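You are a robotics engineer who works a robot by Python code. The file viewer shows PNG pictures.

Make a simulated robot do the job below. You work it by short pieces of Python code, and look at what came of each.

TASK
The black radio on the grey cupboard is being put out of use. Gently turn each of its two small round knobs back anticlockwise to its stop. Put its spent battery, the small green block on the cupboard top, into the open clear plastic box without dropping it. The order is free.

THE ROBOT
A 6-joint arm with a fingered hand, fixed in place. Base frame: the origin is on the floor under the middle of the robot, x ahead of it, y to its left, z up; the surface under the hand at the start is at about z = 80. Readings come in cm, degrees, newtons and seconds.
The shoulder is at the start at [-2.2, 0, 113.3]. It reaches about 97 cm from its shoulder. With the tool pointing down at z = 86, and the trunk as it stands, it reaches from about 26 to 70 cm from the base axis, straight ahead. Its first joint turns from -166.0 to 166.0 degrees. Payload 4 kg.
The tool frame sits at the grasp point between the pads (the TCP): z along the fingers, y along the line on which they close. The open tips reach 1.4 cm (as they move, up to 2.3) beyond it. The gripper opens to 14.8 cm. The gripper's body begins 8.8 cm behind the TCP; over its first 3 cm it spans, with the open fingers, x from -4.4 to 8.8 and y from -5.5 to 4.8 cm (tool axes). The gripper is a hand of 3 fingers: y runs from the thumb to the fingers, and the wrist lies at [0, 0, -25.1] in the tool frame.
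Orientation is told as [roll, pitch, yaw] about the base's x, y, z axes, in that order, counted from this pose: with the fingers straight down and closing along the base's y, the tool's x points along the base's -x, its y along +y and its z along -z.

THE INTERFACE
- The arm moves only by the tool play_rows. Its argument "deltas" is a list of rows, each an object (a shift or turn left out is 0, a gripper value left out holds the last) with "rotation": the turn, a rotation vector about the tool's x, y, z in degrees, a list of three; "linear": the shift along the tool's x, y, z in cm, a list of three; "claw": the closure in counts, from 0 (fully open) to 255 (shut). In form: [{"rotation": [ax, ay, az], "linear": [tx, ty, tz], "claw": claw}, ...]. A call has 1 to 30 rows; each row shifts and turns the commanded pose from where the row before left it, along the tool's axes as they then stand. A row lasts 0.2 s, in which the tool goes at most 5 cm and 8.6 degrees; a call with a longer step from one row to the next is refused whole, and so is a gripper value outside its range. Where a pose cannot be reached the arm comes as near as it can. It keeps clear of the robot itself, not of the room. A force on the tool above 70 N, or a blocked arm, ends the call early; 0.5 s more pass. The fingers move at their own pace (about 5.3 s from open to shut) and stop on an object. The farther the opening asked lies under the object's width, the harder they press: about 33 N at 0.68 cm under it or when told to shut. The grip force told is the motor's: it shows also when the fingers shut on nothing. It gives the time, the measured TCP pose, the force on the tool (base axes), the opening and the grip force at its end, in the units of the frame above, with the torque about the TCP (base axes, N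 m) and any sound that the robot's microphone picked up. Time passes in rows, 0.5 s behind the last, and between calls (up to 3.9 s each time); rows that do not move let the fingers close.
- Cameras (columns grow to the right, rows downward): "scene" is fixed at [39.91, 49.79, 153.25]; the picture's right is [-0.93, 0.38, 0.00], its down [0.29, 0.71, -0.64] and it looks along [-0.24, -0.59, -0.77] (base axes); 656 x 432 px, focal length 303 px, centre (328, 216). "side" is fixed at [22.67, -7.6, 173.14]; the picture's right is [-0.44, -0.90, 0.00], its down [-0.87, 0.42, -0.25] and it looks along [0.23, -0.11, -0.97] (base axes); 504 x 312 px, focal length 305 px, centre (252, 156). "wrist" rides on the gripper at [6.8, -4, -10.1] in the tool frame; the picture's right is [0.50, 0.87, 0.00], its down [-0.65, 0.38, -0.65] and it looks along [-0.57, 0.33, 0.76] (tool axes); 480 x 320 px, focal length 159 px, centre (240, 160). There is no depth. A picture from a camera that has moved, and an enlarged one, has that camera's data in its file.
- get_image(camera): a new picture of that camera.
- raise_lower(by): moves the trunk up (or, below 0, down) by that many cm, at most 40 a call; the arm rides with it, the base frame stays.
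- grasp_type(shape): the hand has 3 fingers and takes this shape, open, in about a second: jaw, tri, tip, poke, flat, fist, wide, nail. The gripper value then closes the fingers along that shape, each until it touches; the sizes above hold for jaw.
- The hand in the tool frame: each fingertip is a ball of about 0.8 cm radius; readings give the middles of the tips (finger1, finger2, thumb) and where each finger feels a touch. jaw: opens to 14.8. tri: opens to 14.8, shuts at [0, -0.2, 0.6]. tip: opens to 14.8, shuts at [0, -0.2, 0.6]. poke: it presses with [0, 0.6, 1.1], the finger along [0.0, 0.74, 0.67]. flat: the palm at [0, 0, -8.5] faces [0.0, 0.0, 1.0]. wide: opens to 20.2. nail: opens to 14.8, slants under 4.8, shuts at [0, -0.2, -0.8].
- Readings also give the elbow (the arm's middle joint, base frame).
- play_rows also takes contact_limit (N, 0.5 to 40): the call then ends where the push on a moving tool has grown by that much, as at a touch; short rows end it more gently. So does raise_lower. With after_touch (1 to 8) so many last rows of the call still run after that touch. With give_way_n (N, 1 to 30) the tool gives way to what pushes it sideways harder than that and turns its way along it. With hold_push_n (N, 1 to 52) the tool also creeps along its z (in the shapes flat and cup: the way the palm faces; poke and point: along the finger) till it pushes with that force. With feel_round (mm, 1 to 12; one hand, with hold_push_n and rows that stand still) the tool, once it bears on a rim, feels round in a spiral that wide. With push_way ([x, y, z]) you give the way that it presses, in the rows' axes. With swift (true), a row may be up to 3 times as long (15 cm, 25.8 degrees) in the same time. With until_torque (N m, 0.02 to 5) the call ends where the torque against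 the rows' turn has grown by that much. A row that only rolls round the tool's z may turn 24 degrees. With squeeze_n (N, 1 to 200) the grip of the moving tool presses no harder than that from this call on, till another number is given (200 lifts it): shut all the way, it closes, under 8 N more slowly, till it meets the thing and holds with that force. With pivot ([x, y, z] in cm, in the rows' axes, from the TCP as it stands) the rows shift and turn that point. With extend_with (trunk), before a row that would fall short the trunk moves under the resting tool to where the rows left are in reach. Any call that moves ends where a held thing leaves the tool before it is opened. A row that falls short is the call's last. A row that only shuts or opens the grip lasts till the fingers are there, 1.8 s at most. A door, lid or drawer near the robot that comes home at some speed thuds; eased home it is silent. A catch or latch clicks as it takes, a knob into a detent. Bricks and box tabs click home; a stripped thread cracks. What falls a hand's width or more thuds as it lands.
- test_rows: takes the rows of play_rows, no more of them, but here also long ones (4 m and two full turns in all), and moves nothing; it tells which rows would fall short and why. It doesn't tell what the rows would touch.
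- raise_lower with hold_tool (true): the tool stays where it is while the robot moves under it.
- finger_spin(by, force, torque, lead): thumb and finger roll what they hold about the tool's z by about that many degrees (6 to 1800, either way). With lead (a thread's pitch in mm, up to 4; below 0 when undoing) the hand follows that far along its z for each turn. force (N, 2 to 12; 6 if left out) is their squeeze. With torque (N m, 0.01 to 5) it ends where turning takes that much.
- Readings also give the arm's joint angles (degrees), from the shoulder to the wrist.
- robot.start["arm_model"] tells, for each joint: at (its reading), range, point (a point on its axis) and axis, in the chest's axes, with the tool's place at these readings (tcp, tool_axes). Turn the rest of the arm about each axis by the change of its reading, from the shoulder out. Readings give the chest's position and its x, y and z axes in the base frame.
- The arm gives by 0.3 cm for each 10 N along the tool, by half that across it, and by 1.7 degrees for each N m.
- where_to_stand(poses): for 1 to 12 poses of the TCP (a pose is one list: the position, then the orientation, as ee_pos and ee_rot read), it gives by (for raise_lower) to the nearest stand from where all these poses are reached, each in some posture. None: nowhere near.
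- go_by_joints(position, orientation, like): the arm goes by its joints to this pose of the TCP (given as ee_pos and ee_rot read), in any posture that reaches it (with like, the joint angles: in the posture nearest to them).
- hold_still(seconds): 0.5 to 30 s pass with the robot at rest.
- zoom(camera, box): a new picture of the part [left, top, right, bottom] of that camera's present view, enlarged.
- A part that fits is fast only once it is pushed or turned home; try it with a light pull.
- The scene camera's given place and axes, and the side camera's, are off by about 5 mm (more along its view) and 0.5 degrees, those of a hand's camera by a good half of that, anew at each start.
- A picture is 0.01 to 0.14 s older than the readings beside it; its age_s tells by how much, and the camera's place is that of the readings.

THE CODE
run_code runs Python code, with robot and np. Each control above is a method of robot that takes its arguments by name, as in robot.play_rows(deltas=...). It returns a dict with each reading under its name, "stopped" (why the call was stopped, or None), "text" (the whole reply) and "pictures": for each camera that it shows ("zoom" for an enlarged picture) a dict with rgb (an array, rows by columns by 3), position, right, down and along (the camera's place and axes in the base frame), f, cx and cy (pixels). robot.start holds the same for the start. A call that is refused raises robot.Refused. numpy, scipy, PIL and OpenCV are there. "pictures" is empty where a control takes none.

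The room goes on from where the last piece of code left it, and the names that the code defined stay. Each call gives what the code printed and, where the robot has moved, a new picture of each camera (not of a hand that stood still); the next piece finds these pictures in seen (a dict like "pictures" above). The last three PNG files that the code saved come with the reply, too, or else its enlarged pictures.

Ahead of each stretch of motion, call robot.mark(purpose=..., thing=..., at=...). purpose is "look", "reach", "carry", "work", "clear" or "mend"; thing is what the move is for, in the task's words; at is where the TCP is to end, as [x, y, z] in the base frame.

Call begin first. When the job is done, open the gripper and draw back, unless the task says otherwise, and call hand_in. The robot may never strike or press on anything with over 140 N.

Request:
begin()

```text
The code runs in /workdir/runs/start0.
clock: 0.0
ee_pos: [39.17, -36.16, 108.59]
ee_rot: [-0.1, 0.0, 0.0]
contact_force: [0.5, 0.8, 0.5]
wrist_torque: [0.02, -0.05, 0.0]
gripper_width: 14.79
grasp_force: 0.1
shape: jaw
fingertips: [[7.06, 4.02, 0.58], [-7.06, 4.07, 0.61], [-0.04, -8.21, 0.6]]
joint angles: [43.2, 24.2, 0.0, 84.0, 5.3, 66.6, -135.1]
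elbow: [15.45, -12.87, 143.82]
trunk travel left (down, up): [-28.2, 3.5]
chest position: [-5.18, -0.02, 113.61]
chest axes: [[0.9922, 0.0, -0.1246], [0.0, 1.0, 0.0], [0.1246, 0.0, 0.9922]]
at 0 s; pictures: scene, wrist, side
```

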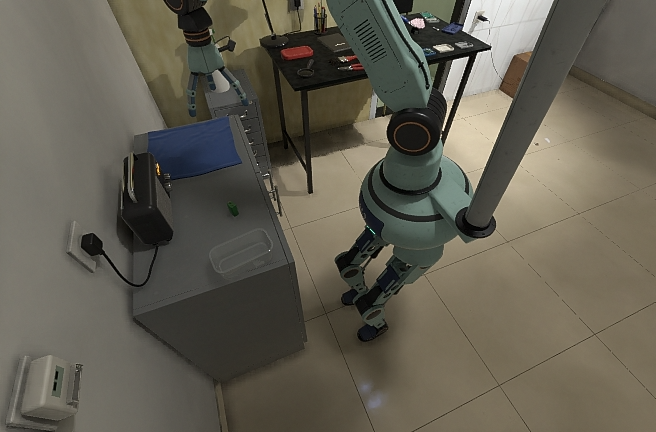

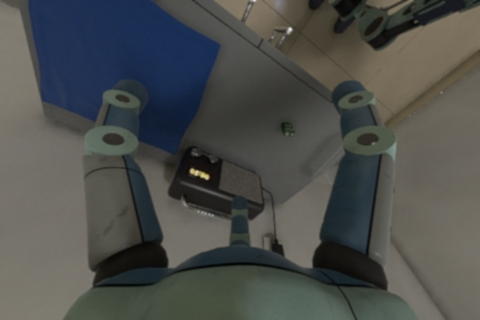

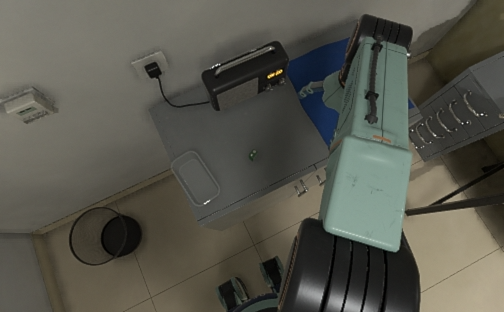

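```python
print(robot.start.keys())
print(robot.start['arm_model'])
for k,v in robot.start['pictures'].items():
    print(k,{a:b for a,b in v.items() if a!='rgb'})
z1=robot.zoom(camera='side',box=[195,30,305,120])
z2=robot.zoom(camera='scene',box=[105,140,215,250])
z3=robot.zoom(camera='wrist',box=[160,130,280,230])
print(z1['text'])
```

```text
dict_keys(['stopped', 'text', 'clock', 'ee_pos', 'ee_rot', 'contact_force', 'wrist_torque', 'gripper_width', 'grasp_force', 'shape', 'fingertips', 'joint angles', 'elbow', 'trunk travel left (down, up)', 'chest position', 'chest axes', 'pictures', 'arm_model'])
{'at': [43.22, 24.24, 0.0, 83.97, 5.35, 66.63, -135.13], 'range': [[-164.0, 164.0], [-84.0, 118.0], [0.0, 0.0], [2.0, 147.0], [-164.0, 164.0], [-115.0, 115.0], [-172.0, 172.0]], 'point': [[3.0, 0.0, -16.75], [3.0, 0.0, 0.0], [6.36, -3.16, 10.24], [16.73, -12.9, 32.58], [25.25, -20.91, 32.73], [41.52, -36.2, 25.39], [42.39, -36.2, 18.44]], 'axis': [[0.0, 0.0, -1.0], [0.6848, 0.7287, 0.0], [0.0, 0.0, 0.0], [0.6848, 0.7287, 0.0], [0.6922, -0.6505, -0.3125], [0.7031, 0.7056, 0.0886], [0.1251, -0.0001, -0.9921]], 'slides': [False, False, False, False, False, False, False], 'tcp': [44.65, -36.2, 0.52], 'tool_axes': [[-0.9921, -0.0001, -0.1251], [-0.0001, 1.0, -0.0001], [0.1251, -0.0001, -0.9921]]}
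scene {'position': array([ 39.91,  49.79, 153.25]), 'right': array([-0.9265,  0.3764,  0.    ]), 'down': array([ 0.2888,  0.7108, -0.6414]), 'along': array([-0.2414, -0.5942, -0.7672]), 'f': 302.6, 'cx': 328.0, 'cy': 216.0, 'age_s': 0.043}
wrist {'position': array([ 32.45, -40.19, 118.79]), 'right': array([-5.00e-01,  8.66e-01, -6.00e-04]), 'down': array([0.6541, 0.378 , 0.6551]), 'along': array([ 0.5676,  0.3272, -0.7555]), 'f': 158.8, 'cx': 240.0, 'cy': 160.0, 'age_s': 0.047}
side {'position': array([ 22.67,  -7.6 , 173.14]), 'right': array([-0.4351, -0.9004,  0.    ]), 'down': array([-0.871 ,  0.4209, -0.2534]), 'along': array([ 0.2281, -0.1102, -0.9674]), 'f': 305.3, 'cx': 252.0, 'cy': 156.0, 'age_s': 0.022}
3.47 times; it has an f, cx and cy of its own
at 0 s; pictures: 002_zoom.png, 003_zoom.png, 004_zoom.png
```

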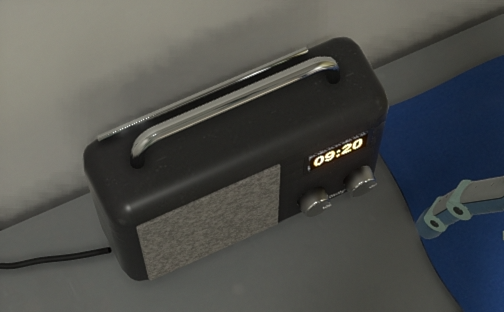

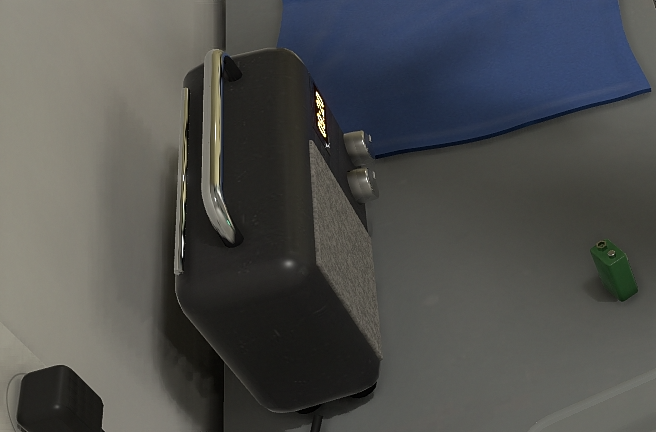

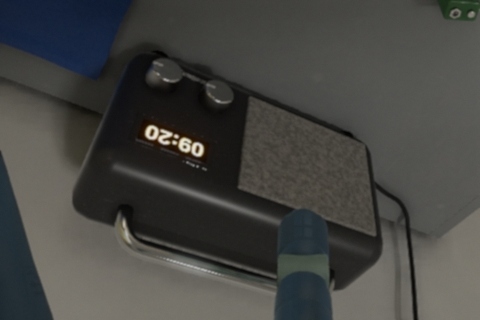

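```python
za=robot.zoom(camera='side',box=[255,62,305,102])
zb=robot.zoom(camera='scene',box=[145,160,185,195])
zc=robot.zoom(camera='wrist',box=[182,140,232,185])
for z in (za,zb,zc):
    p=z['pictures']['zoom']; print({a:b for a,b in p.items() if a!='rgb'},p['rgb'].shape)
```

```text
{'position': array([ 22.67,  -7.6 , 173.14]), 'right': array([-0.4351, -0.9004,  0.    ]), 'down': array([-0.871 ,  0.4209, -0.2534]), 'along': array([ 0.2281, -0.1102, -0.9674]), 'f': 2381.1, 'cx': 33.6, 'cy': 733.2, 'age_s': 0.022} (312, 504, 3)
{'position': array([ 39.91,  49.79, 153.25]), 'right': array([-0.9265,  0.3764,  0.    ]), 'down': array([ 0.2888,  0.7108, -0.6414]), 'along': array([-0.2414, -0.5942, -0.7672]), 'f': 3735.1, 'cx': 2339.9, 'cy': 691.2, 'age_s': 0.043} (432, 656, 3)
{'position': array([ 32.45, -40.19, 118.79]), 'right': array([-5.00e-01,  8.66e-01, -6.00e-04]), 'down': array([0.6541, 0.378 , 0.6551]), 'along': array([ 0.5676,  0.3272, -0.7555]), 'f': 1129.2, 'cx': 474.7, 'cy': 142.2, 'age_s': 0.047} (320, 480, 3)
at 0 s; pictures: 005_zoom.png, 006_zoom.png, 007_zoom.png
```

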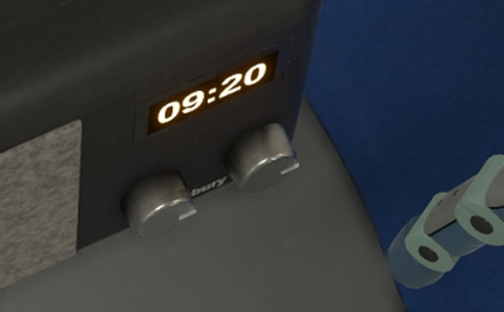

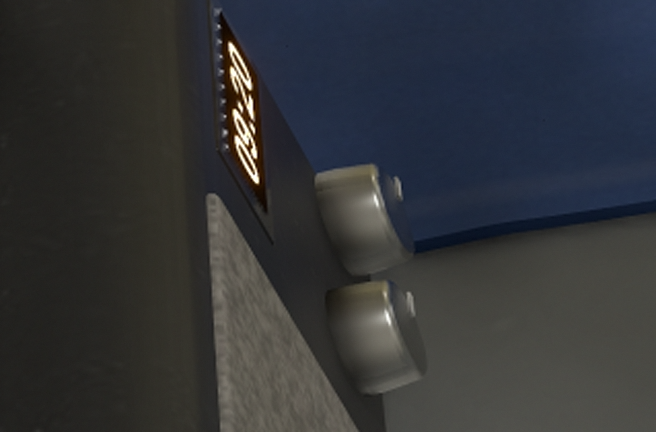

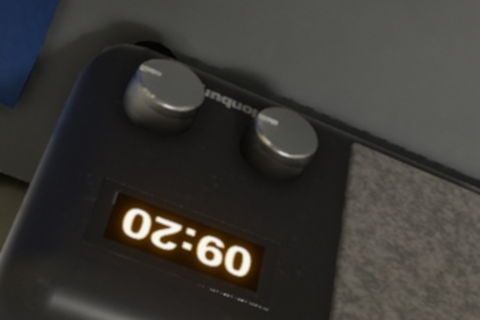

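```python
ba=robot.zoom(camera='side',box=[232,140,272,170])
bb=robot.zoom(camera='scene',box=[213,195,253,225])
bc=robot.zoom(camera='wrist',box=[268,114,308,144])
```

```text
at 0 s; pictures: 008_zoom.png, 009_zoom.png, 010_zoom.png
```

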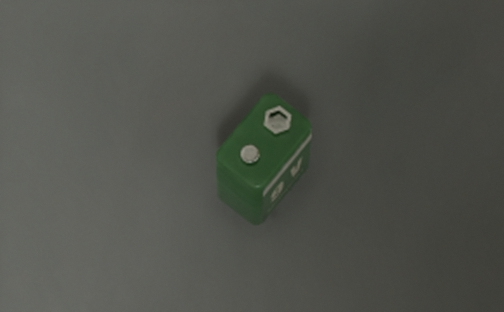

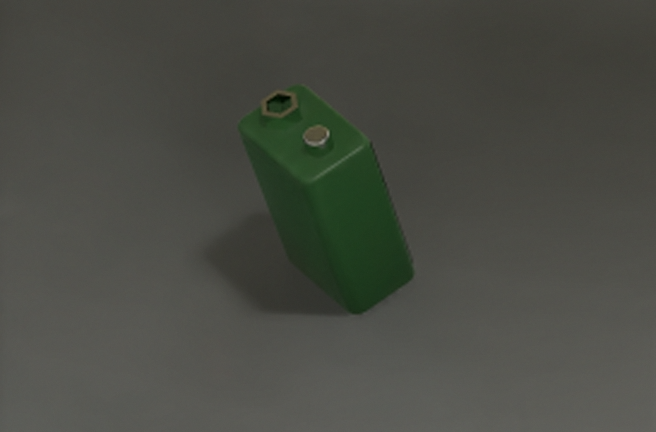

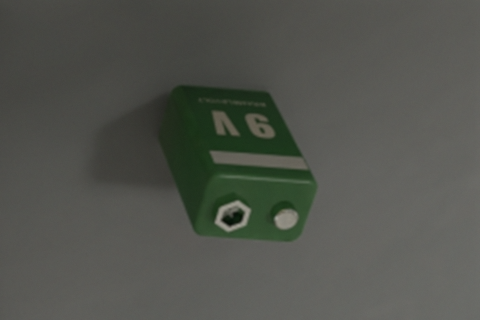

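```python
xa=robot.zoom(camera='side',box=[150,140,250,225])
xb=robot.zoom(camera='scene',box=[195,215,305,295])
xc=robot.zoom(camera='scene',box=[110,100,320,330])
```

```text
at 0 s; pictures: 011_zoom.png, 012_zoom.png, 013_zoom.png
```

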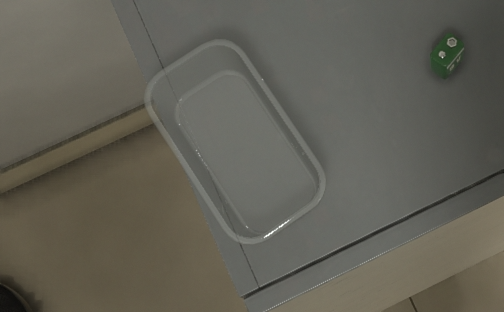

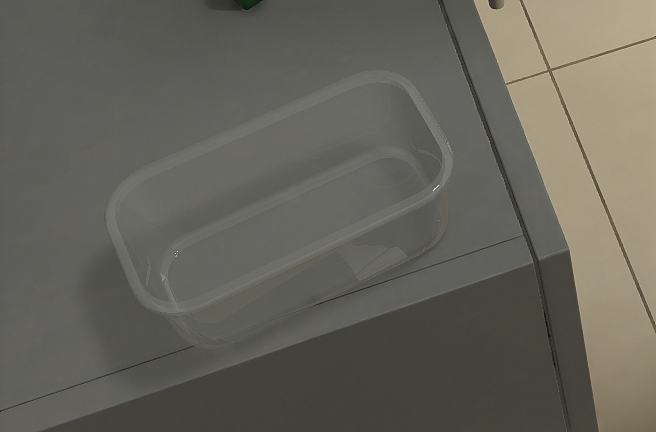

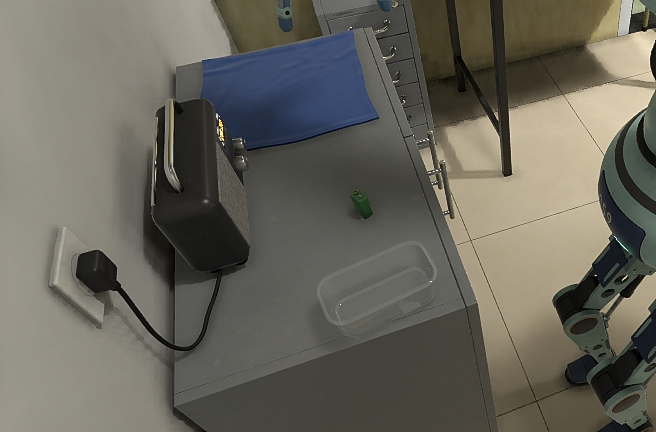

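```python
np.set_printoptions(precision=2,suppress=True)
def P(z): return z['pictures']['zoom'] if 'pictures' in z else z
def ray(p,u,v):
    p=P(p); d=p['along']+p['right']*(u-p['cx'])/p['f']+p['down']*(v-p['cy'])/p['f']
    return np.array(p['position'],float), d/np.linalg.norm(d)
def tri(*obs):
    A=np.zeros((3,3));b=np.zeros(3);R=[ray(*o) for o in obs]
    for o,d in R:
        M=np.eye(3)-np.outer(d,d);A+=M;b+=M@o
    x=np.linalg.solve(A,b)
    return x,np.array([np.linalg.norm(np.cross(x-o,d)) for o,d in R])
def onz(p,u,v,z):
    o,d=ray(p,u,v);return o+d*(z-o[2])/d[2]
def proj(p,X):
    p=P(p);d=np.array(X)-p['position'];w=d@p['along']
    return np.array([p['cx']+p['f']*(d@p['right'])/w,p['cy']+p['f']*(d@p['down'])/w])
print('hex',tri((ba,277,120),(bb,279,103),(bc,233,215)))
print('rnd',tri((ba,249,154),(bb,316,135),(bc,286,218)))
for pr in (((ba,277,120),(bb,279,103)),((ba,277,120),(bc,233,215)),((bb,279,103),(bc,233,215))): print(tri(*pr))
print('knobR',tri((za,268,173),(zb,396,218),(zc,171,84)))
print('knobL',tri((za,166,218),(zb,408,333),(zc,287,132)))
print('markR',tri((za,289,168),(zb,397,187),(zc,150,71)))
print('markL',tri((za,187,214),(zb,410,303),(zc,267,119)))
print('grille TR',tri((z1,280,164),(z2,310,140),(z3,238,188)))
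print('grille TL',tri((z1,136,226),(z2,316,263),(z3,377,236)))
print('grille BL',tri((z1,149,279),(z2,380,360),(z3,365,144)))
print('grille BR',tri((z1,278,223),(z3,249,96)))
print('batt bottom corner',tri((ba,260,224),(bb,414,275),(bc,268,92)))
print('cupboard corner',tri((xa,243,297),(xb,535,262)))
print('cupboard seam',tri((xa,259,288),(xb,523,235)))
```

```text
hex (array([ 44.46, -19.31,  84.93]), array([0.41, 0.3 , 0.39]))
rnd (array([ 43.91, -18.15,  84.87]), array([0.41, 0.31, 0.4 ]))
(array([ 44.2, -18.8,  85.7]), array([0.01, 0.01]))
(array([ 44.83, -19.05,  84.  ]), array([0.2, 0.2]))
(array([ 44.45, -19.63,  84.97]), array([0.23, 0.23]))
knobR (array([ 60.21, -36.72,  85.76]), array([0.43, 0.22, 0.39]))
knobL (array([ 60.22, -32.08,  85.76]), array([0.4 , 0.23, 0.36]))
markR (array([ 59.96, -37.58,  85.96]), array([0.49, 0.2 , 0.38]))
markL (array([ 59.99, -32.98,  85.85]), array([0.48, 0.22, 0.38]))
grille TR (array([ 61.71, -28.81,  93.83]), array([0.39, 0.2 , 0.33]))
grille TL (array([ 61.77, -15.74,  93.82]), array([0.39, 0.24, 0.29]))
grille BL (array([ 61.75, -15.76,  83.  ]), array([0.46, 0.26, 0.33]))
grille BR (array([ 62.26, -28.77,  82.2 ]), array([0.28, 0.28]))
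batt bottom corner (array([ 42.97, -18.02,  80.06]), array([0.38, 0.3 , 0.4 ]))
cupboard corner (array([33.63,  5.11, 80.34]), array([0.01, 0.01]))
cupboard seam (array([33.72,  3.6 , 80.75]), array([0.06, 0.06]))
at 0 s; pictures: none, as the robot has not moved
```

```python
h1=robot.zoom(camera='scene',box=[140,0,290,125])
h2=robot.zoom(camera='side',box=[285,10,425,130])
h3=robot.zoom(camera='wrist',box=[270,110,390,210])
for z in (85,86,87,88):
    print(z)
    print(' side',[onz(xa,*q,z)[:2] for q in [(147,97),(166,66),(207,42),(228,41),(244,55),(322,170),(325,187),(314,206),(268,238),(245,243),(228,233),(150,115)]])
    print(' scene',[onz(xb,*q,z)[:2] for q in [(170,313),(135,290),(106,225),(110,198),(135,174),(355,73),(385,71),(412,85),(450,145),(450,178),(425,202),(205,307)]])
```

```text
85
 side [array([50.96,  5.22]), array([52.68,  2.86]), array([53.1 , -0.91]), array([52.43, -2.49]), array([50.78, -3.2 ]), array([39.41, -5.05]), array([38.07, -4.7 ]), array([37.08, -3.31]), array([36.37,  0.94]), array([36.79,  2.71]), array([38.08,  3.6 ]), array([49.47,  5.56])]
 scene [array([50.78,  4.15]), array([52.11,  2.28]), array([52.87, -1.94]), array([52.47, -3.47]), array([51.1 , -4.45]), array([39.4 , -6.58]), array([37.9 , -6.12]), array([36.82, -4.68]), array([36.  , -0.23]), array([36.54,  1.72]), array([38.06,  2.64]), array([49.19,  4.45])]
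86
 side [array([50.63,  5.07]), array([52.34,  2.75]), array([52.75, -0.99]), array([52.09, -2.55]), array([50.46, -3.25]), array([39.22, -5.08]), array([37.9 , -4.74]), array([36.92, -3.36]), array([36.21,  0.85]), array([36.63,  2.59]), array([37.91,  3.47]), array([49.17,  5.41])]
 scene [array([50.62,  4.82]), array([51.93,  2.97]), array([52.68, -1.18]), array([52.28, -2.69]), array([50.94, -3.66]), array([39.41, -5.76]), array([37.93, -5.3 ]), array([36.87, -3.88]), array([36.06,  0.51]), array([36.59,  2.43]), array([38.09,  3.33]), array([49.06,  5.11])]
87
 side [array([50.31,  4.93]), array([52.  ,  2.63]), array([52.41, -1.07]), array([51.76, -2.61]), array([50.14, -3.3 ]), array([39.03, -5.1 ]), array([37.73, -4.77]), array([36.76, -3.41]), array([36.06,  0.75]), array([36.47,  2.48]), array([37.73,  3.35]), array([48.87,  5.26])]
 scene [array([50.46,  5.48]), array([51.75,  3.67]), array([52.49, -0.42]), array([52.1 , -1.91]), array([50.77, -2.86]), array([39.41, -4.93]), array([37.96, -4.48]), array([36.91, -3.08]), array([36.11,  1.24]), array([36.64,  3.13]), array([38.12,  4.02]), array([48.92,  5.77])]
88
 side [array([49.99,  4.78]), array([51.66,  2.51]), array([52.06, -1.14]), array([51.42, -2.67]), array([49.82, -3.35]), array([38.84, -5.13]), array([37.55, -4.8 ]), array([36.59, -3.46]), array([35.9 ,  0.65]), array([36.31,  2.36]), array([37.56,  3.22]), array([48.56,  5.11])]
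 scene [array([50.3 ,  6.15]), array([51.58,  4.36]), array([52.3 ,  0.33]), array([51.91, -1.13]), array([50.61, -2.07]), array([39.42, -4.1 ]), array([37.99, -3.66]), array([36.96, -2.29]), array([36.17,  1.97]), array([36.69,  3.84]), array([38.15,  4.71]), array([48.79,  6.44])]
at 0 s; pictures: 014_zoom.png, 015_zoom.png, 016_zoom.png
```

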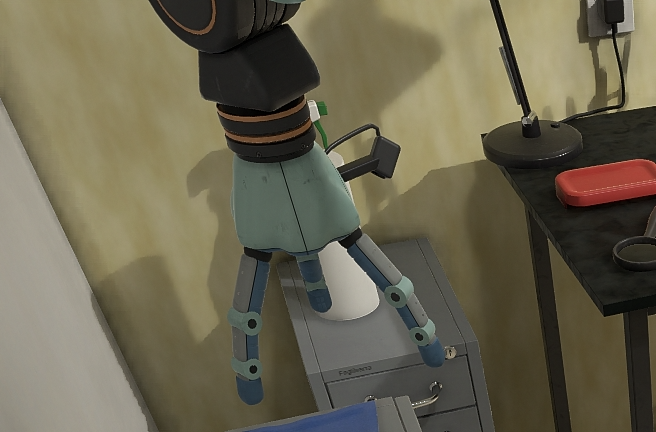

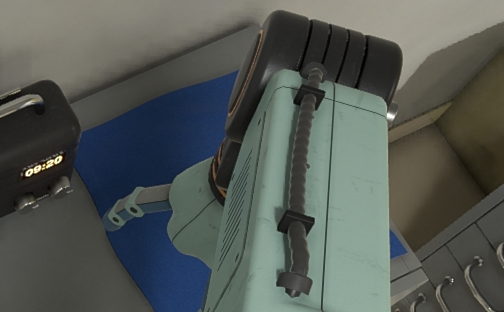

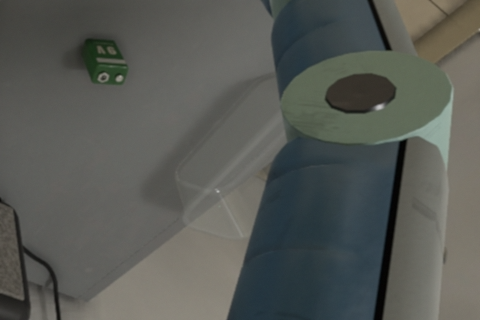

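```python
from scipy.spatial.transform import Rotation as Rot
from scipy.optimize import least_squares
R0=np.diag([-1.,1,-1])
def Rof(rpy): return Rot.from_euler('xyz',rpy,degrees=True).as_matrix()@R0
def rpy_of(R): return Rot.from_matrix(R@R0.T).as_euler('xyz',degrees=True)
s=robot.start
Rs=Rof(s['ee_rot']);ps=np.array(s['ee_pos'])
tips=[ps+Rs@np.array(t) for t in s['fingertips']]
for t in tips: print(t,proj(h1,t),proj(h2,t),proj(za,t),proj(s['pictures']['wrist'],t))
g1=robot.zoom(camera='scene',box=[178,62,262,122])
g2=robot.zoom(camera='wrist',box=[85,70,175,160])
g3=robot.zoom(camera='wrist',box=[315,70,405,160])
for t in tips: print(proj(g1,t),proj(g2,t),proj(g3,t))
import cv2
from PIL import Image
def over(z,pts,r,name):
    p=P(z);im=p['rgb'].copy()
    for X in pts:
        u=proj(p,X);w=(np.array(X)-p['position'])@p['along']
        if w>0 and np.all(np.abs(u)<5000): cv2.circle(im,(int(round(u[0])),int(round(u[1]))),max(1,int(r*p['f']/w)),(255,0,0),1)
    Image.fromarray(im).save(name)
over(g1,tips,0.8,'o1.png');over(za,tips,0.8,'o2.png');over(s['pictures']['wrist'],tips,0.8,'o3.png')
```

```text
[ 32.11 -32.14 108.  ] [428.94 360.61] [194.57 355.68] [664.71 661.43] [347.17  96.32]
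[ 46.23 -32.09 107.97] [249.98 397.3 ] [115.91 219.83] [428.72 253.88] [241.11 202.49]
[ 39.21 -44.37 108.  ] [317.9 307.7] [274.53 229.71] [904.6  283.52] [135.39  96.82]
[502.34 304.84] [1012.12   93.61] [194.32  93.61]
[129.49 381.29] [635.04 471.07] [-182.76  471.07]
[271.   194.62] [259.17  95.36] [-558.63   95.36]
at 0 s; pictures: o1.png, o2.png, o3.png
```

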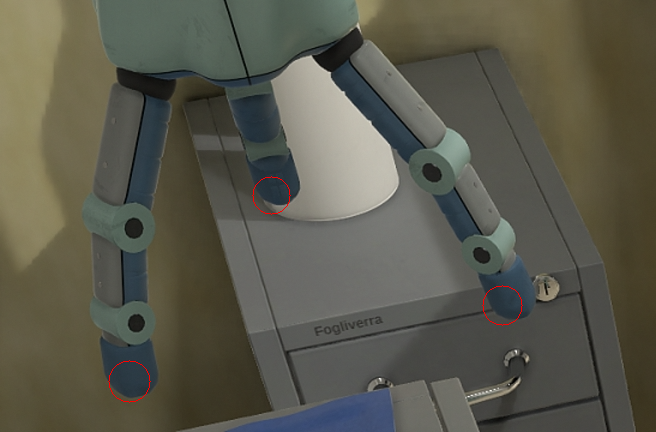

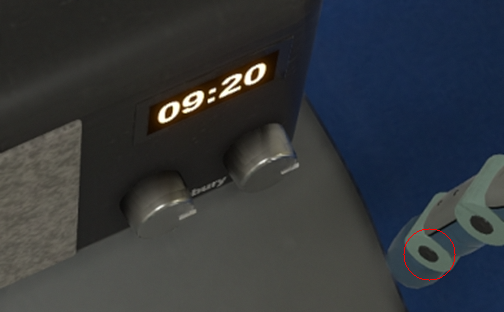

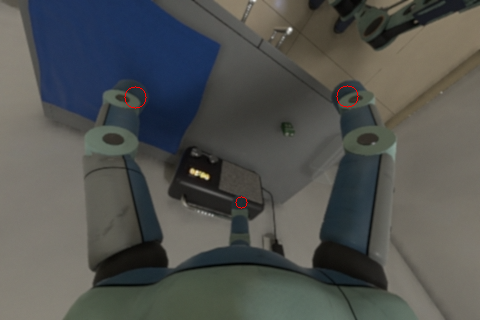

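```python
W0=s['pictures']['wrist']
# observations: (cam, pic, toolR, name, u, v)
OBS=[]
def add(cam,pic,d,R=None):
    for n,(u,v) in d.items(): OBS.append((cam,P(pic),n,u,v))
add('side',ba,dict(hex=(277,120),rnd=(249,154),bb=(260,224)))
add('scene',bb,dict(hex=(279,103),rnd=(316,135),bb=(414,275)))
add('wrist',bc,dict(hex=(233,215),rnd=(286,218),bb=(268,92)))
add('side',za,dict(kR=(268,173),kL=(166,218),mR=(289,168),mL=(187,214),gTR=(81,120),gBR=(76,254),dTL=(150,105),dTR=(279,50),dBL=(147,136),dBR=(272,82),t2=(418,258)))
add('scene',zb,dict(kR=(396,218),kL=(408,333),mR=(397,187),mL=(410,303),gTR=(214,193),dTL=(221,150),dTR=(220,10),dBL=(268,214),dBR=(259,76)))
add('wrist',zc,dict(kR=(171,84),kL=(287,132),mR=(150,71),mL=(267,119),gBR=(353,144),dTL=(258,290),dTR=(103,238),dBL=(266,247),dBR=(117,193)))
add('side',z1,dict(gTL=(136,226),gBL=(149,279)))
add('scene',z2,dict(gTL=(316,263),gBL=(380,360)))
add('wrist',z3,dict(gTL=(377,236),gBL=(365,144),gTR=(238,188)))
add('side',xa,dict(cc=(243,297),cs=(259,288)))
add('scene',xb,dict(cc=(535,262),cs=(523,235)))
add('scene',g1,dict(t2=(130,371),t1=(509,294),t3=(276,181)))
add('wrist',W0,dict(t1=(349,97),t3=(129.5,97),t2=(239.5,204)))
KNOWN={n:ps+Rs@(np.array(t)-[0,0,0.25]) for n,t in zip(('t1','t2','t3'),s['fingertips'])}
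CAMS=['scene','side','wrist']
def corr(p,c):
    p=P(p);M=np.c_[p['right'],p['down'],p['along']]
    M2=M@Rot.from_rotvec(c[3:],degrees=True).as_matrix()
    q=dict(p);q['position']=p['position']+M@c[:3];q['right'],q['down'],q['along']=M2.T
    return q
def BA(verbose=True):
    names=sorted({o[2] for o in OBS if o[2] not in KNOWN})
    names=[n for n in names if sum(o[2]==n for o in OBS)>1]
    X0=[tri(*[(o[1],o[3],o[4]) for o in OBS if o[2]==n])[0] for n in names]
    sig={'scene':[.4,.4,.7,.4,.4,.4],'side':[.4,.4,.7,.4,.4,.4],'wrist':[.2,.2,.3,.25,.25,.25]}
    sa={'scene':0.4/303,'side':0.4/305,'wrist':0.5/159}
    def res(x):
        C={c:x[6*i:6*i+6] for i,c in enumerate(CAMS)};X=dict(zip(names,x[18:].reshape(-1,3)));X.update(KNOWN)
        r=[C[c]/sig[c] for c in CAMS]
        for cam,p,n,u,v in OBS:
            if n not in X: continue
            sg=sa[cam]
            if n in KNOWN: sg=np.hypot(sg,0.12/np.linalg.norm(X[n]-p['position']))
            r.append((proj(corr(p,C[cam]),X[n])-[u,v])/p['f']/sg)
        return np.concatenate(r)
    o=least_squares(res,np.r_[np.zeros(18),np.ravel(X0)],loss='soft_l1')
    C={c:o.x[6*i:6*i+6] for i,c in enumerate(CAMS)};X=dict(zip(names,o.x[18:].reshape(-1,3)))
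    if verbose:
        print('rms',np.sqrt(np.mean(o.fun**2)),'max',np.abs(o.fun).max());print(C)
        for n in names: print(n,X[n])
    return C,X
C,X=BA()
am=s['arm_model']
def FK(q,st):
    Rc=np.array(st['chest axes']).T;pc=np.array(st['chest position'])
    R=np.eye(3);t=np.zeros(3);pts=[];axs=[]
    for i in range(7):
        a=np.array(am['axis'][i]);p=np.array(am['point'][i])
        pts.append(pc+Rc@(R@p+t));axs.append(Rc@R@a)
        Ri=Rot.from_rotvec(a*(q[i]-am['at'][i]),degrees=True).as_matrix()
        t=t+R@(p-Ri@p);R=R@Ri
    return pc+Rc@(R@np.array(am['tcp'])+t),Rc@R@np.array(am['tool_axes']).T,np.array(pts),np.array(axs)
def IK(p,R,q0,st):
    idx=[0,1,3,4,5,6]
    def f(x):
        q=np.zeros(7);q[idx]=x;a,b,_,_=FK(q,st)
        return np.r_[a-p,20*Rot.from_matrix(b@R.T).as_rotvec()]
    o=least_squares(f,np.array(q0)[idx]);q=np.zeros(7);q[idx]=o.x
    return q,np.abs(o.fun).max()
print(FK(s['joint angles'],s)[:3])
def Rknob(psi,tilt): return Rot.from_euler('y',-(90-tilt),degrees=True).as_matrix()@Rof([0,0,psi])
q=np.array(s['joint angles'])
for nm,p,R in [('m',[42,-25,100],Rof([0,0,-80])),('bat',[44.2,-18.7,84.2],Rof([0,0,-154.6])),('box',[44.5,0,84.5],Rof([0,0,-141])),('mid',[50,-20,95],Rknob(-160,50)),('kL',[60.5,-32.1,85.7],Rknob(-180,10)),('kR',[60.5,-36.7,85.7],Rknob(-240,10)),('kR2',[60.5,-36.7,85.7],Rknob(-120,10))]:
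    q,e=IK(np.array(p),R,q,s);print(nm,q,round(e,3),'elbow',FK(q,s)[2][3],'wrist',FK(q,s)[2][5],FK(q,s)[3][5])
```

```text
rms 0.32994502679010257 max 1.0563531878652332
{'scene': array([-0.1 , -0.03,  0.35, -0.11, -0.18, -0.02]), 'side': array([ 0.11, -0.08,  0.33,  0.18,  0.19,  0.06]), 'wrist': array([ 0.1 ,  0.02,  0.09, -0.01,  0.15, -0.01])}
bb [ 43.1  -18.17  80.1 ]
cc [33.91  4.61 79.59]
cs [34.    3.09 80.  ]
dBL [ 61.69 -31.77  90.56]
dBR [ 61.69 -37.21  90.58]
dTL [ 61.83 -31.81  92.62]
dTR [ 61.72 -37.22  92.73]
gBL [ 61.84 -15.89  83.04]
gBR [ 61.66 -28.89  83.22]
gTL [ 61.84 -15.87  93.83]
gTR [ 61.78 -28.9   93.79]
hex [ 44.57 -19.45  84.96]
kL [ 60.36 -32.18  85.68]
kR [ 60.38 -36.83  85.65]
mL [ 60.14 -33.08  85.78]
mR [ 60.14 -37.7   85.84]
rnd [ 44.03 -18.29  84.9 ]
(array([ 39.18, -36.22, 108.58]), array([[-1., -0.,  0.],
       [-0.,  1., -0.],
       [-0., -0., -1.]]), array([[ -4.29,  -0.02,  96.62],
       [ -2.2 ,  -0.02, 113.24],
       [  2.4 ,  -3.17, 122.98],
       [ 15.47, -12.9 , 143.87],
       [ 23.94, -20.91, 142.95],
       [ 39.18, -36.19, 133.65],
       [ 39.18, -36.2 , 126.64]]))
m [ 30.51  23.09   0.   100.04   4.68  50.79 -43.27] 0.0 elbow [ 17.44  -9.25 143.98] wrist [ 42.   -25.   125.07] [0.55 0.84 0.  ]
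bat [ 21.86  38.28   0.   104.42   5.21  30.76  38.42] 0.0 elbow [ 25.27  -9.77 137.03] wrist [ 44.21 -18.7  109.27] [0.44 0.9  0.  ]
box [ -0.03  34.48   0.   111.54  -0.01  26.83  51.04] 0.0 elbow [ 25.51  -0.   138.69] wrist [ 44.5    0.01 109.57] [-0.  1.  0.]
mid [ 29.24  24.55   0.   122.72 -64.54 -23.36 111.75] 0.0 elbow [ 18.31  -9.31 143.39] wrist [ 33.89 -19.99 114.2 ] [-0.51  0.75 -0.43]
kL [ 38.3   64.83   0.    93.59 -41.07 -70.46 104.01] 0.0 elbow [ 27.   -22.03 122.15] wrist [ 35.82 -32.09  90.06] [-0.04  0.97 -0.24]
kR [ 42.09  67.16   0.    86.51 -46.19 -68.08 168.71] 0.0 elbow [ 25.67 -24.14 120.85] wrist [ 35.82 -36.69  90.06] [-0.06  0.95 -0.32]
kR2 [ 42.09  67.16   0.    86.51 -46.19 -68.08  48.7 ] 0.0 elbow [ 25.67 -24.14 120.85] wrist [ 35.82 -36.69  90.05] [-0.06  0.95 -0.32]
at 0 s; pictures: none, as the robot has not moved
```

```python
from scipy.spatial.transform import Slerp
def claw_of(w): return int(np.clip(round(255*(1-w/14.8)),0,255))
def rows_from(p0,R0_,poses,claws=None):
    rows=[];p=np.array(p0,float);R=R0_
    for i,(p1,R1) in enumerate(poses):
        r={'linear':[float(a) for a in R.T@(p1-p)],'rotation':[float(a) for a in Rot.from_matrix(R.T@R1).as_rotvec(degrees=True)]}
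        if claws is not None:
            c=claws[i] if hasattr(claws,'__len__') else claws
            if c is not None: r['claw']=int(c)
        rows.append(r);p=np.array(p1,float);R=R1
    return rows
def ease(n,a=0.25):
    t=(np.arange(n)+0.5)/n;v=np.minimum(1,np.minimum(t,1-t)/a);return np.cumsum(v)/v.sum()
def bez(C,t):
    C=[np.array(c,float) for c in C]
    while len(C)>1: C=[a*(1-t)+b*t for a,b in zip(C[:-1],C[1:])]
    return C[0]
def path(p0,Ra,p1,Rb,n,via=()):
    sl=Slerp([0,1],Rot.from_matrix([Ra,Rb]))
    return [(bez([p0,*via,p1],t),sl(min(1,t)).as_matrix()) for t in ease(n)]
def pose(r): return np.array(r['ee_pos'],float),Rof(r['ee_rot'])
Rb=Rof([0,0,-35]);pb=np.array([44.22,-18.69,89.0])
robot.mark(purpose='reach',thing='spent battery',at=[44.2,-18.7,84.0])
r=robot.grasp_type(shape='tip');print(r['text'])
p,R=pose(r)
rows=rows_from(p,R,path(p,R,pb,Rb,17,via=[pb+[0,0,12]]),claw_of(5.0))
print(robot.test_rows(deltas=rows)['text'])
r=robot.play_rows(deltas=rows);print(r['text'])
cp,cR=pb.copy(),Rb
a1=robot.zoom(camera='scene',box=[185,140,275,225])
a2=robot.zoom(camera='wrist',box=[165,75,315,195])
```

```text
clock: 0.9
ee_pos: [39.17, -36.16, 108.59]
ee_rot: [-0.1, 0.0, 0.0]
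contact_force: [0.2, -0.2, -0.3]
wrist_torque: [-0.02, 0.0, -0.01]
gripper_width: 14.79
grasp_force: 0.1
shape: tip
fingertips: [[7.06, 4.02, 0.58], [-7.06, 4.07, 0.61], [-0.04, -8.21, 0.6]]
joint angles: [43.2, 24.2, 0.0, 84.0, 5.3, 66.6, -135.1]
elbow: [15.45, -12.87, 143.82]
trunk travel left (down, up): [-28.2, 3.5]
chest position: [-5.18, -0.02, 113.61]
chest axes: [[0.9922, 0.0, -0.1246], [0.0, 1.0, 0.0], [0.1246, 0.0, 0.9922]]
every row is in reach
fingertips at the last pose, as now bent (base frame): [[40.8, -11.3, 88.5], [52.4, -19.4, 88.5], [39.5, -25.4, 88.5]]
clock: 4.8
ee_pos: [44.25, -18.75, 89.1]
ee_rot: [0.1, 0.4, -35.0]
contact_force: [0.0, 0.5, 0.1]
wrist_torque: [-0.04, 0.0, 0.03]
gripper_width: 5.1
grasp_force: 0.1
shape: tip
fingertips: [[2.76, 1.58, 0.65], [-2.84, 1.6, 0.57], [0.01, -3.32, 0.57]]
joint angles: [22.2, 32.8, 0.0, 104.3, 4.7, 36.6, -80.8]
elbow: [22.94, -9.02, 139.8]
joints allow a turn about the tool's z of: [250.0, -90.0]
trunk travel left (down, up): [-28.2, 3.5]
chest position: [-5.17, -0.02, 113.61]
chest axes: [[0.9922, 0.0, -0.1246], [0.0, 1.0, 0.0], [0.1246, 0.0, 0.9922]]
at 5 s; pictures: scene, wrist, side, 023_zoom.png, 024_zoom.png
```

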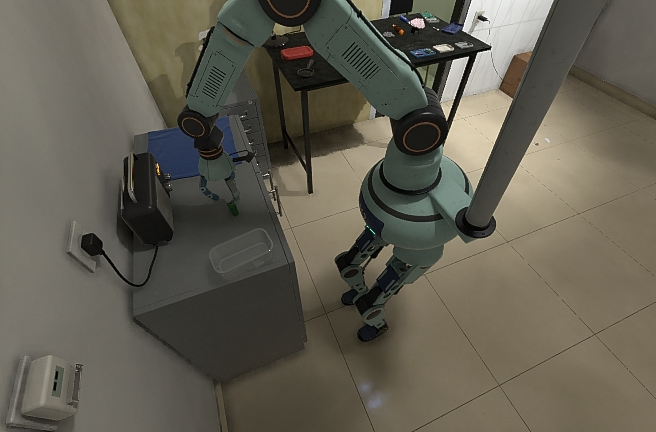

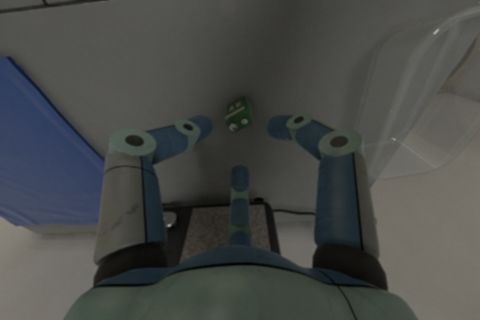

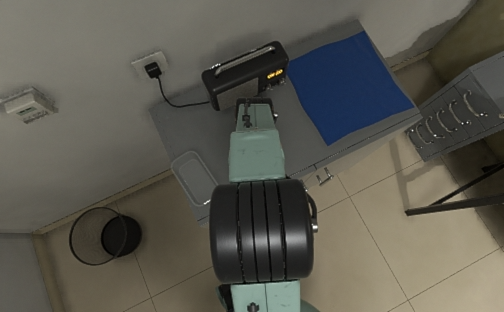

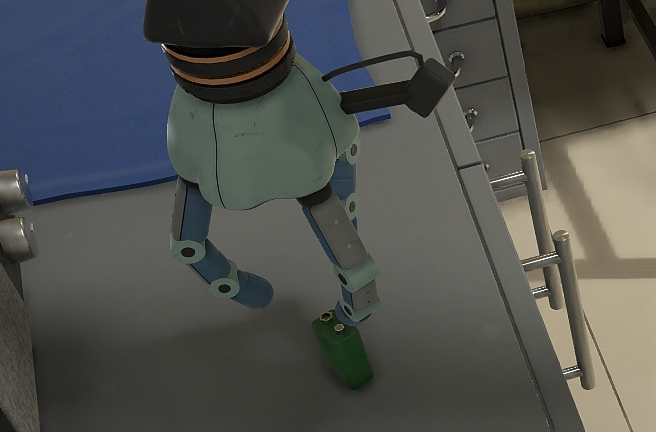

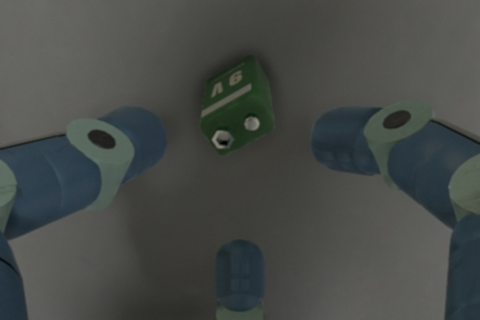

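```python
r1=r;W1=seen['wrist']
add('wrist',a2,dict(hex=(222.5,139),rnd=(252,123)))
C,X=BA()
p,R=pose(r1)
def onplane(pic,u,v,p0,n):
    o,d=ray(pic,u,v);return o+d*((p0-o)@n)/(d@n)
def fing(pic,ang,pts,off):
    e=R@np.array([np.cos(np.radians(ang)),np.sin(np.radians(ang)),0]);n=np.cross(R[:,2],e)
    n=n*np.sign((P(pic)['position']-p)@n)
    for (u,v),of in zip(pts,off):
        x=onplane(pic,u,v,p+n*of,n)-p;print('  radial %.2f z %.2f'%(x@e,x@R[:,2]))
print('f2 scene');fing(corr(a1,C['scene']),150,[(187,252),(224,289),(257,294)],[1.1,1.1,0])
print('f1 wrist');fing(corr(W1,C['wrist']),30,[(339,141),(298.5,119.5),(278,127)],[1.1,1.1,0])
print('th wrist');fing(corr(W1,C['wrist']),270,[(134,141),(188,127),(201,126)],[1.1,1.1,0])
for z in (86,86.5,87):
    A=np.array([onz(corr(xa,C['side']),*q,z)[:2] for q in [(145,97),(166,66),(207,42),(228,41),(244,55),(322,170),(326,187),(314,206),(268,238),(245,243),(228,233),(150,115)]],np.float32)
    B=np.array([onz(corr(xb,C['scene']),*q,z)[:2] for q in [(170,315),(133,292),(105,225),(110,198),(135,174),(355,73),(385,70),(412,85),(451,145),(451,178),(427,203),(205,308)]],np.float32)
    print(z,cv2.minAreaRect(A),cv2.minAreaRect(B))
a3=robot.zoom(camera='wrist',box=[330,0,480,200])
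a4=robot.zoom(camera='scene',box=[160,80,260,175])
```

```text
rms 0.3407981604598268 max 1.15880381635959
{'scene': array([-0.03,  0.01,  0.05, -0.12, -0.12, -0.1 ]), 'side': array([ 0.12, -0.08,  0.11,  0.12,  0.13,  0.03]), 'wrist': array([ 0.06,  0.04,  0.09,  0.03,  0.29, -0.  ])}
bb [ 43.06 -18.06  80.02]
cc [33.83  4.78 79.54]
cs [33.92  3.25 79.96]
dBL [ 61.73 -31.7   90.48]
dBR [ 61.72 -37.15  90.5 ]
dTL [ 61.87 -31.75  92.54]
dTR [ 61.75 -37.16  92.66]
gBL [ 61.86 -15.77  82.95]
gBR [ 61.68 -28.81  83.12]
gTL [ 61.87 -15.76  93.77]
gTR [ 61.81 -28.82  93.72]
hex [ 44.54 -19.34  84.87]
kL [ 60.38 -32.11  85.59]
kR [ 60.4  -36.77  85.56]
mL [ 60.17 -33.01  85.69]
mR [ 60.16 -37.64  85.75]
rnd [ 43.99 -18.18  84.83]
f2 scene
  radial 5.76 z -4.45
  radial 4.76 z -1.22
  radial 3.43 z 0.72
f1 wrist
  radial 5.69 z -4.38
  radial 4.75 z -1.42
  radial 3.42 z 0.58
th wrist
  radial 5.80 z -4.46
  radial 4.11 z -1.75
  radial 3.36 z 0.78
86 ((44.657920837402344, -0.24605083465576172), (16.204660415649414, 8.742776870727539), 9.529776573181152) ((44.60219192504883, 0.06074666976928711), (16.184904098510742, 9.247713088989258), 10.395545959472656)
86.5 ((44.53185272216797, -0.28918886184692383), (16.111587524414062, 8.692559242248535), 9.529858589172363) ((44.56739807128906, 0.4305086135864258), (16.064483642578125, 9.178906440734863), 10.395546913146973)
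87 ((44.405784606933594, -0.33231687545776367), (16.01851463317871, 8.642345428466797), 9.529838562011719) ((44.532615661621094, 0.8002748489379883), (15.944062232971191, 9.110100746154785), 10.395547866821289)
at 5 s; pictures: 026_zoom.png, 027_zoom.png
```

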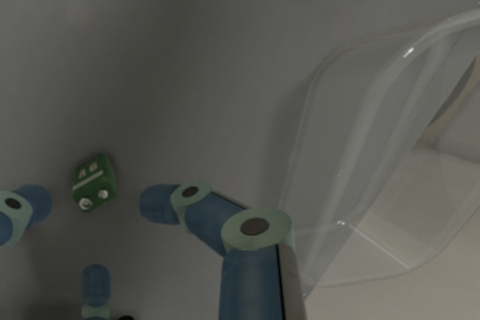

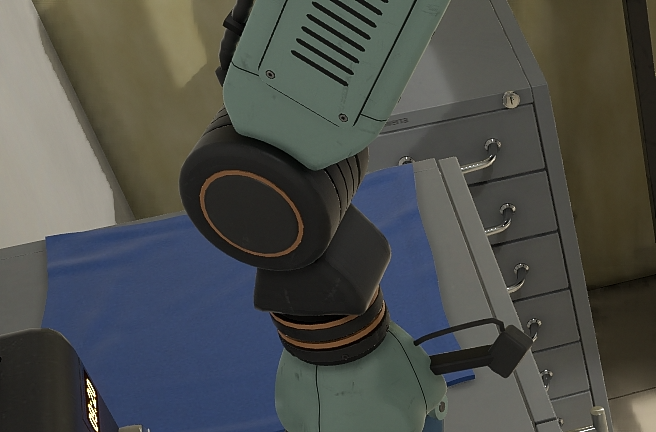

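```python
p,R=pose(r)
pg=np.array([44.19,-18.59,84.35])
robot.mark(purpose='reach',thing='spent battery',at=pg.tolist())
rows=rows_from(p,cR,path(p,cR,pg,cR,6),claw_of(4.0))
rows+=[{'claw':claw_of(4.0)},{'claw':255},{'claw':255},{'claw':255}]
r=robot.play_rows(deltas=rows,squeeze_n=7);print(r['text'])
a1=robot.zoom(camera='scene',box=[195,160,275,230])
a2=robot.zoom(camera='wrist',box=[165,85,315,205])
```

```text
clock: 7.9
ee_pos: [44.1, -18.41, 84.43]
ee_rot: [0.1, 0.3, -35.0]
contact_force: [0.1, 0.0, -0.7]
mean force: [0.11, 0.2, 0.18]
wrist_torque: [-0.01, 0.05, 0.02]
gripper_width: 1.77
grasp_force: 5.1
shape: tip
fingertips: [[1.39, 0.83, 0.51], [-1.49, 1.0, 0.64], [0.05, -1.63, 0.58]]
touch: [[0.83, 0.39, 0.46], [-1.21, 0.48, 0.64], [-0.3, -0.94, 0.55]]
joint angles: [21.8, 38.1, 0.0, 104.4, 5.3, 31.2, -81.2]
elbow: [25.24, -9.69, 137.27]
joints allow a turn about the tool's z of: [250.0, -90.0]
trunk travel left (down, up): [-28.2, 3.5]
chest position: [-5.17, -0.02, 113.61]
chest axes: [[0.9922, 0.0, -0.1246], [0.0, 1.0, 0.0], [0.1246, 0.0, 0.9922]]
at 8 s; pictures: scene, wrist, side, 029_zoom.png, 030_zoom.png
```

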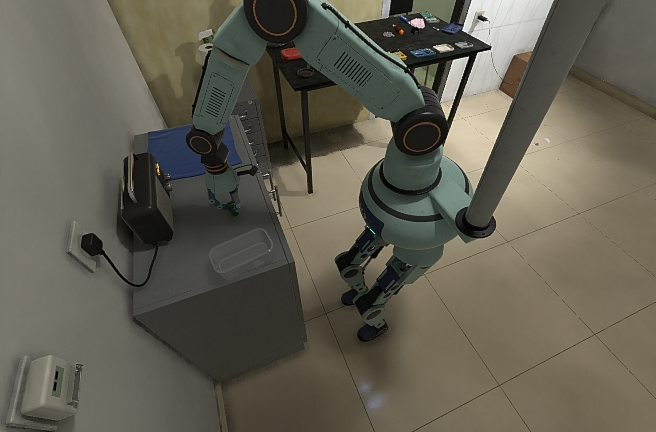

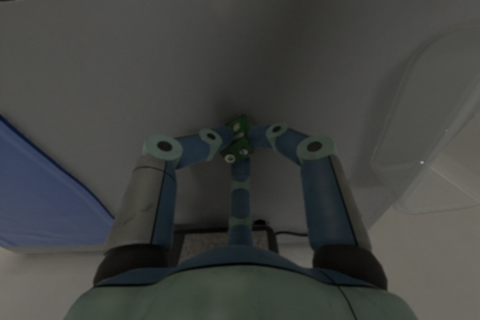

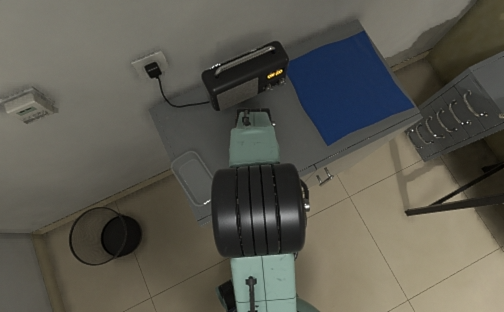

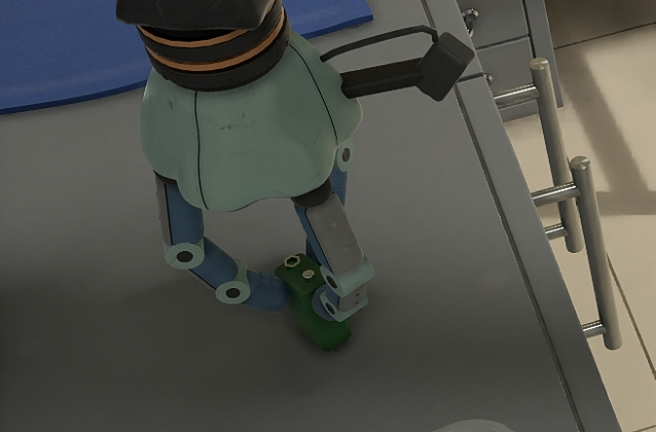

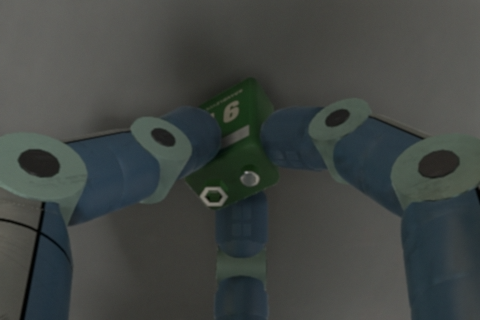

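```python
r2=r
A1=corr(a1,C['scene']);A2=corr(a2,C['wrist'])
hx=tri((A1,292,261),(A2,213,194));rn=tri((A1,308,274),(A2,250,179));bt=tri((A1,352,333),(A2,252,80))
print(hx,rn,bt);print(X['hex'],X['rnd'],X['bb'])
print(proj(A1,X['bb']),proj(A2,X['bb']))
p,R=pose(r)
print('f2 scene');fing(A1,150,[(184,256),(232,293)],[1.1,1.0])
print('f1 wrist');fing(A2,30,[(438,163),(337,117)],[1.1,1.0])
print('th wrist');fing(A2,270,[(38,163),(163,136)],[1.1,1.0])
a3=robot.zoom(camera='scene',box=[213,195,253,225])
```

```text
(array([ 44.6 , -19.35,  84.78]), array([0.08, 0.08])) (array([ 44.04, -18.17,  84.84]), array([0.04, 0.04])) (array([ 43.05, -17.89,  80.26]), array([0.03, 0.03]))
[ 44.54 -19.34  84.87] [ 43.99 -18.18  84.83] [ 43.06 -18.06  80.02]
[351.43 333.6 ] [247.41  76.94]
f2 scene
  radial 4.83 z -4.22
  radial 3.49 z -1.06
f1 wrist
  radial 4.66 z -3.97
  radial 3.26 z -0.97
th wrist
  radial 4.79 z -4.09
  radial 2.76 z -1.46
at 8 s; pictures: 032_zoom.png
```

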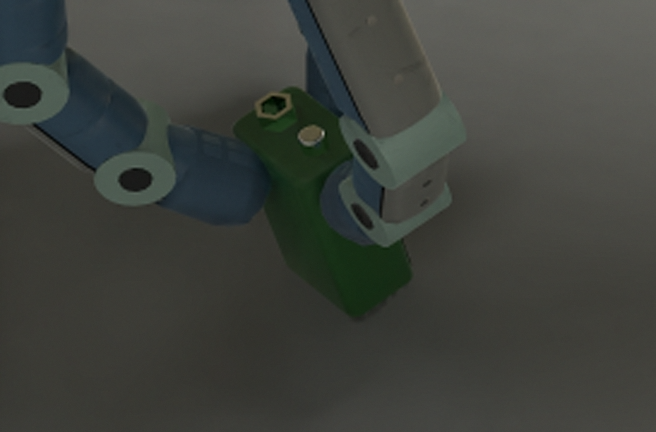

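```python
def advance(cp,cR,rows):
    p=np.array(cp,float);R=cR.copy()
    for w in rows:
        p=p+R@np.array(w.get('linear',[0,0,0]));R=R@Rot.from_rotvec(w.get('rotation',[0,0,0]),degrees=True).as_matrix()
    return p,R
cp,cR=advance(cp,cR,rows);print(cp)
p,R=pose(r)
Rx=Rof([0,0,-50]);px=np.array([44.8,-1.05,91.5])
robot.mark(purpose='carry',thing='spent battery',at=[44.8,-1.05,84.6])
ps_=path(cp,cR,px,Rx,15,via=[cp+[0,0,11],px+[0,-3,7]])
print([q[0] for q in ps_])
rows=rows_from(cp,cR,ps_)
r=robot.play_rows(deltas=rows);print(r['text'])
cp,cR=advance(cp,cR,rows)
a1=robot.zoom(camera='scene',box=[180,180,300,290])
a2=robot.zoom(camera='wrist',box=[135,40,345,220])
```

```text
[ 44.16 -18.53  84.25]
[array([ 44.16, -18.52,  84.64]), array([ 44.16, -18.44,  85.76]), array([ 44.18, -18.07,  87.5 ]), array([ 44.22, -17.15,  89.65]), array([ 44.28, -15.73,  91.58]), array([ 44.36, -13.97,  93.1 ]), array([ 44.44, -11.97,  94.22]), array([44.52, -9.84, 94.92]), array([44.6 , -7.71, 95.19]), array([44.68, -5.66, 95.02]), array([44.74, -3.81, 94.39]), array([44.78, -2.37, 93.39]), array([44.8 , -1.55, 92.43]), array([44.8 , -1.16, 91.74]), array([44.8 , -1.05, 91.5 ])]
clock: 11.4
ee_pos: [44.75, -1.09, 91.57]
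ee_rot: [0.2, 0.3, -50.0]
contact_force: [-0.1, 0.6, -0.9]
wrist_torque: [-0.02, -0.04, -0.01]
gripper_width: 1.72
grasp_force: 7.5
shape: tip
fingertips: [[1.28, 0.79, 0.44], [-1.46, 0.94, 0.62], [-0.06, -1.51, 0.67]]
touch: [[0.72, 0.42, 0.55], [-1.15, 0.48, 0.63], [-0.23, -0.93, 0.56]]
joint angles: [1.5, 26.2, 0.0, 110.9, 0.8, 35.7, -42.2]
elbow: [21.6, -0.34, 142.12]
joints allow a turn about the tool's z of: [210.0, -130.0]
trunk travel left (down, up): [-28.2, 3.5]
chest position: [-5.18, -0.02, 113.61]
chest axes: [[0.9922, 0.0, -0.1246], [0.0, 1.0, 0.0], [0.1246, 0.0, 0.9922]]
at 11 s; pictures: scene, wrist, side, 034_zoom.png, 035_zoom.png
```

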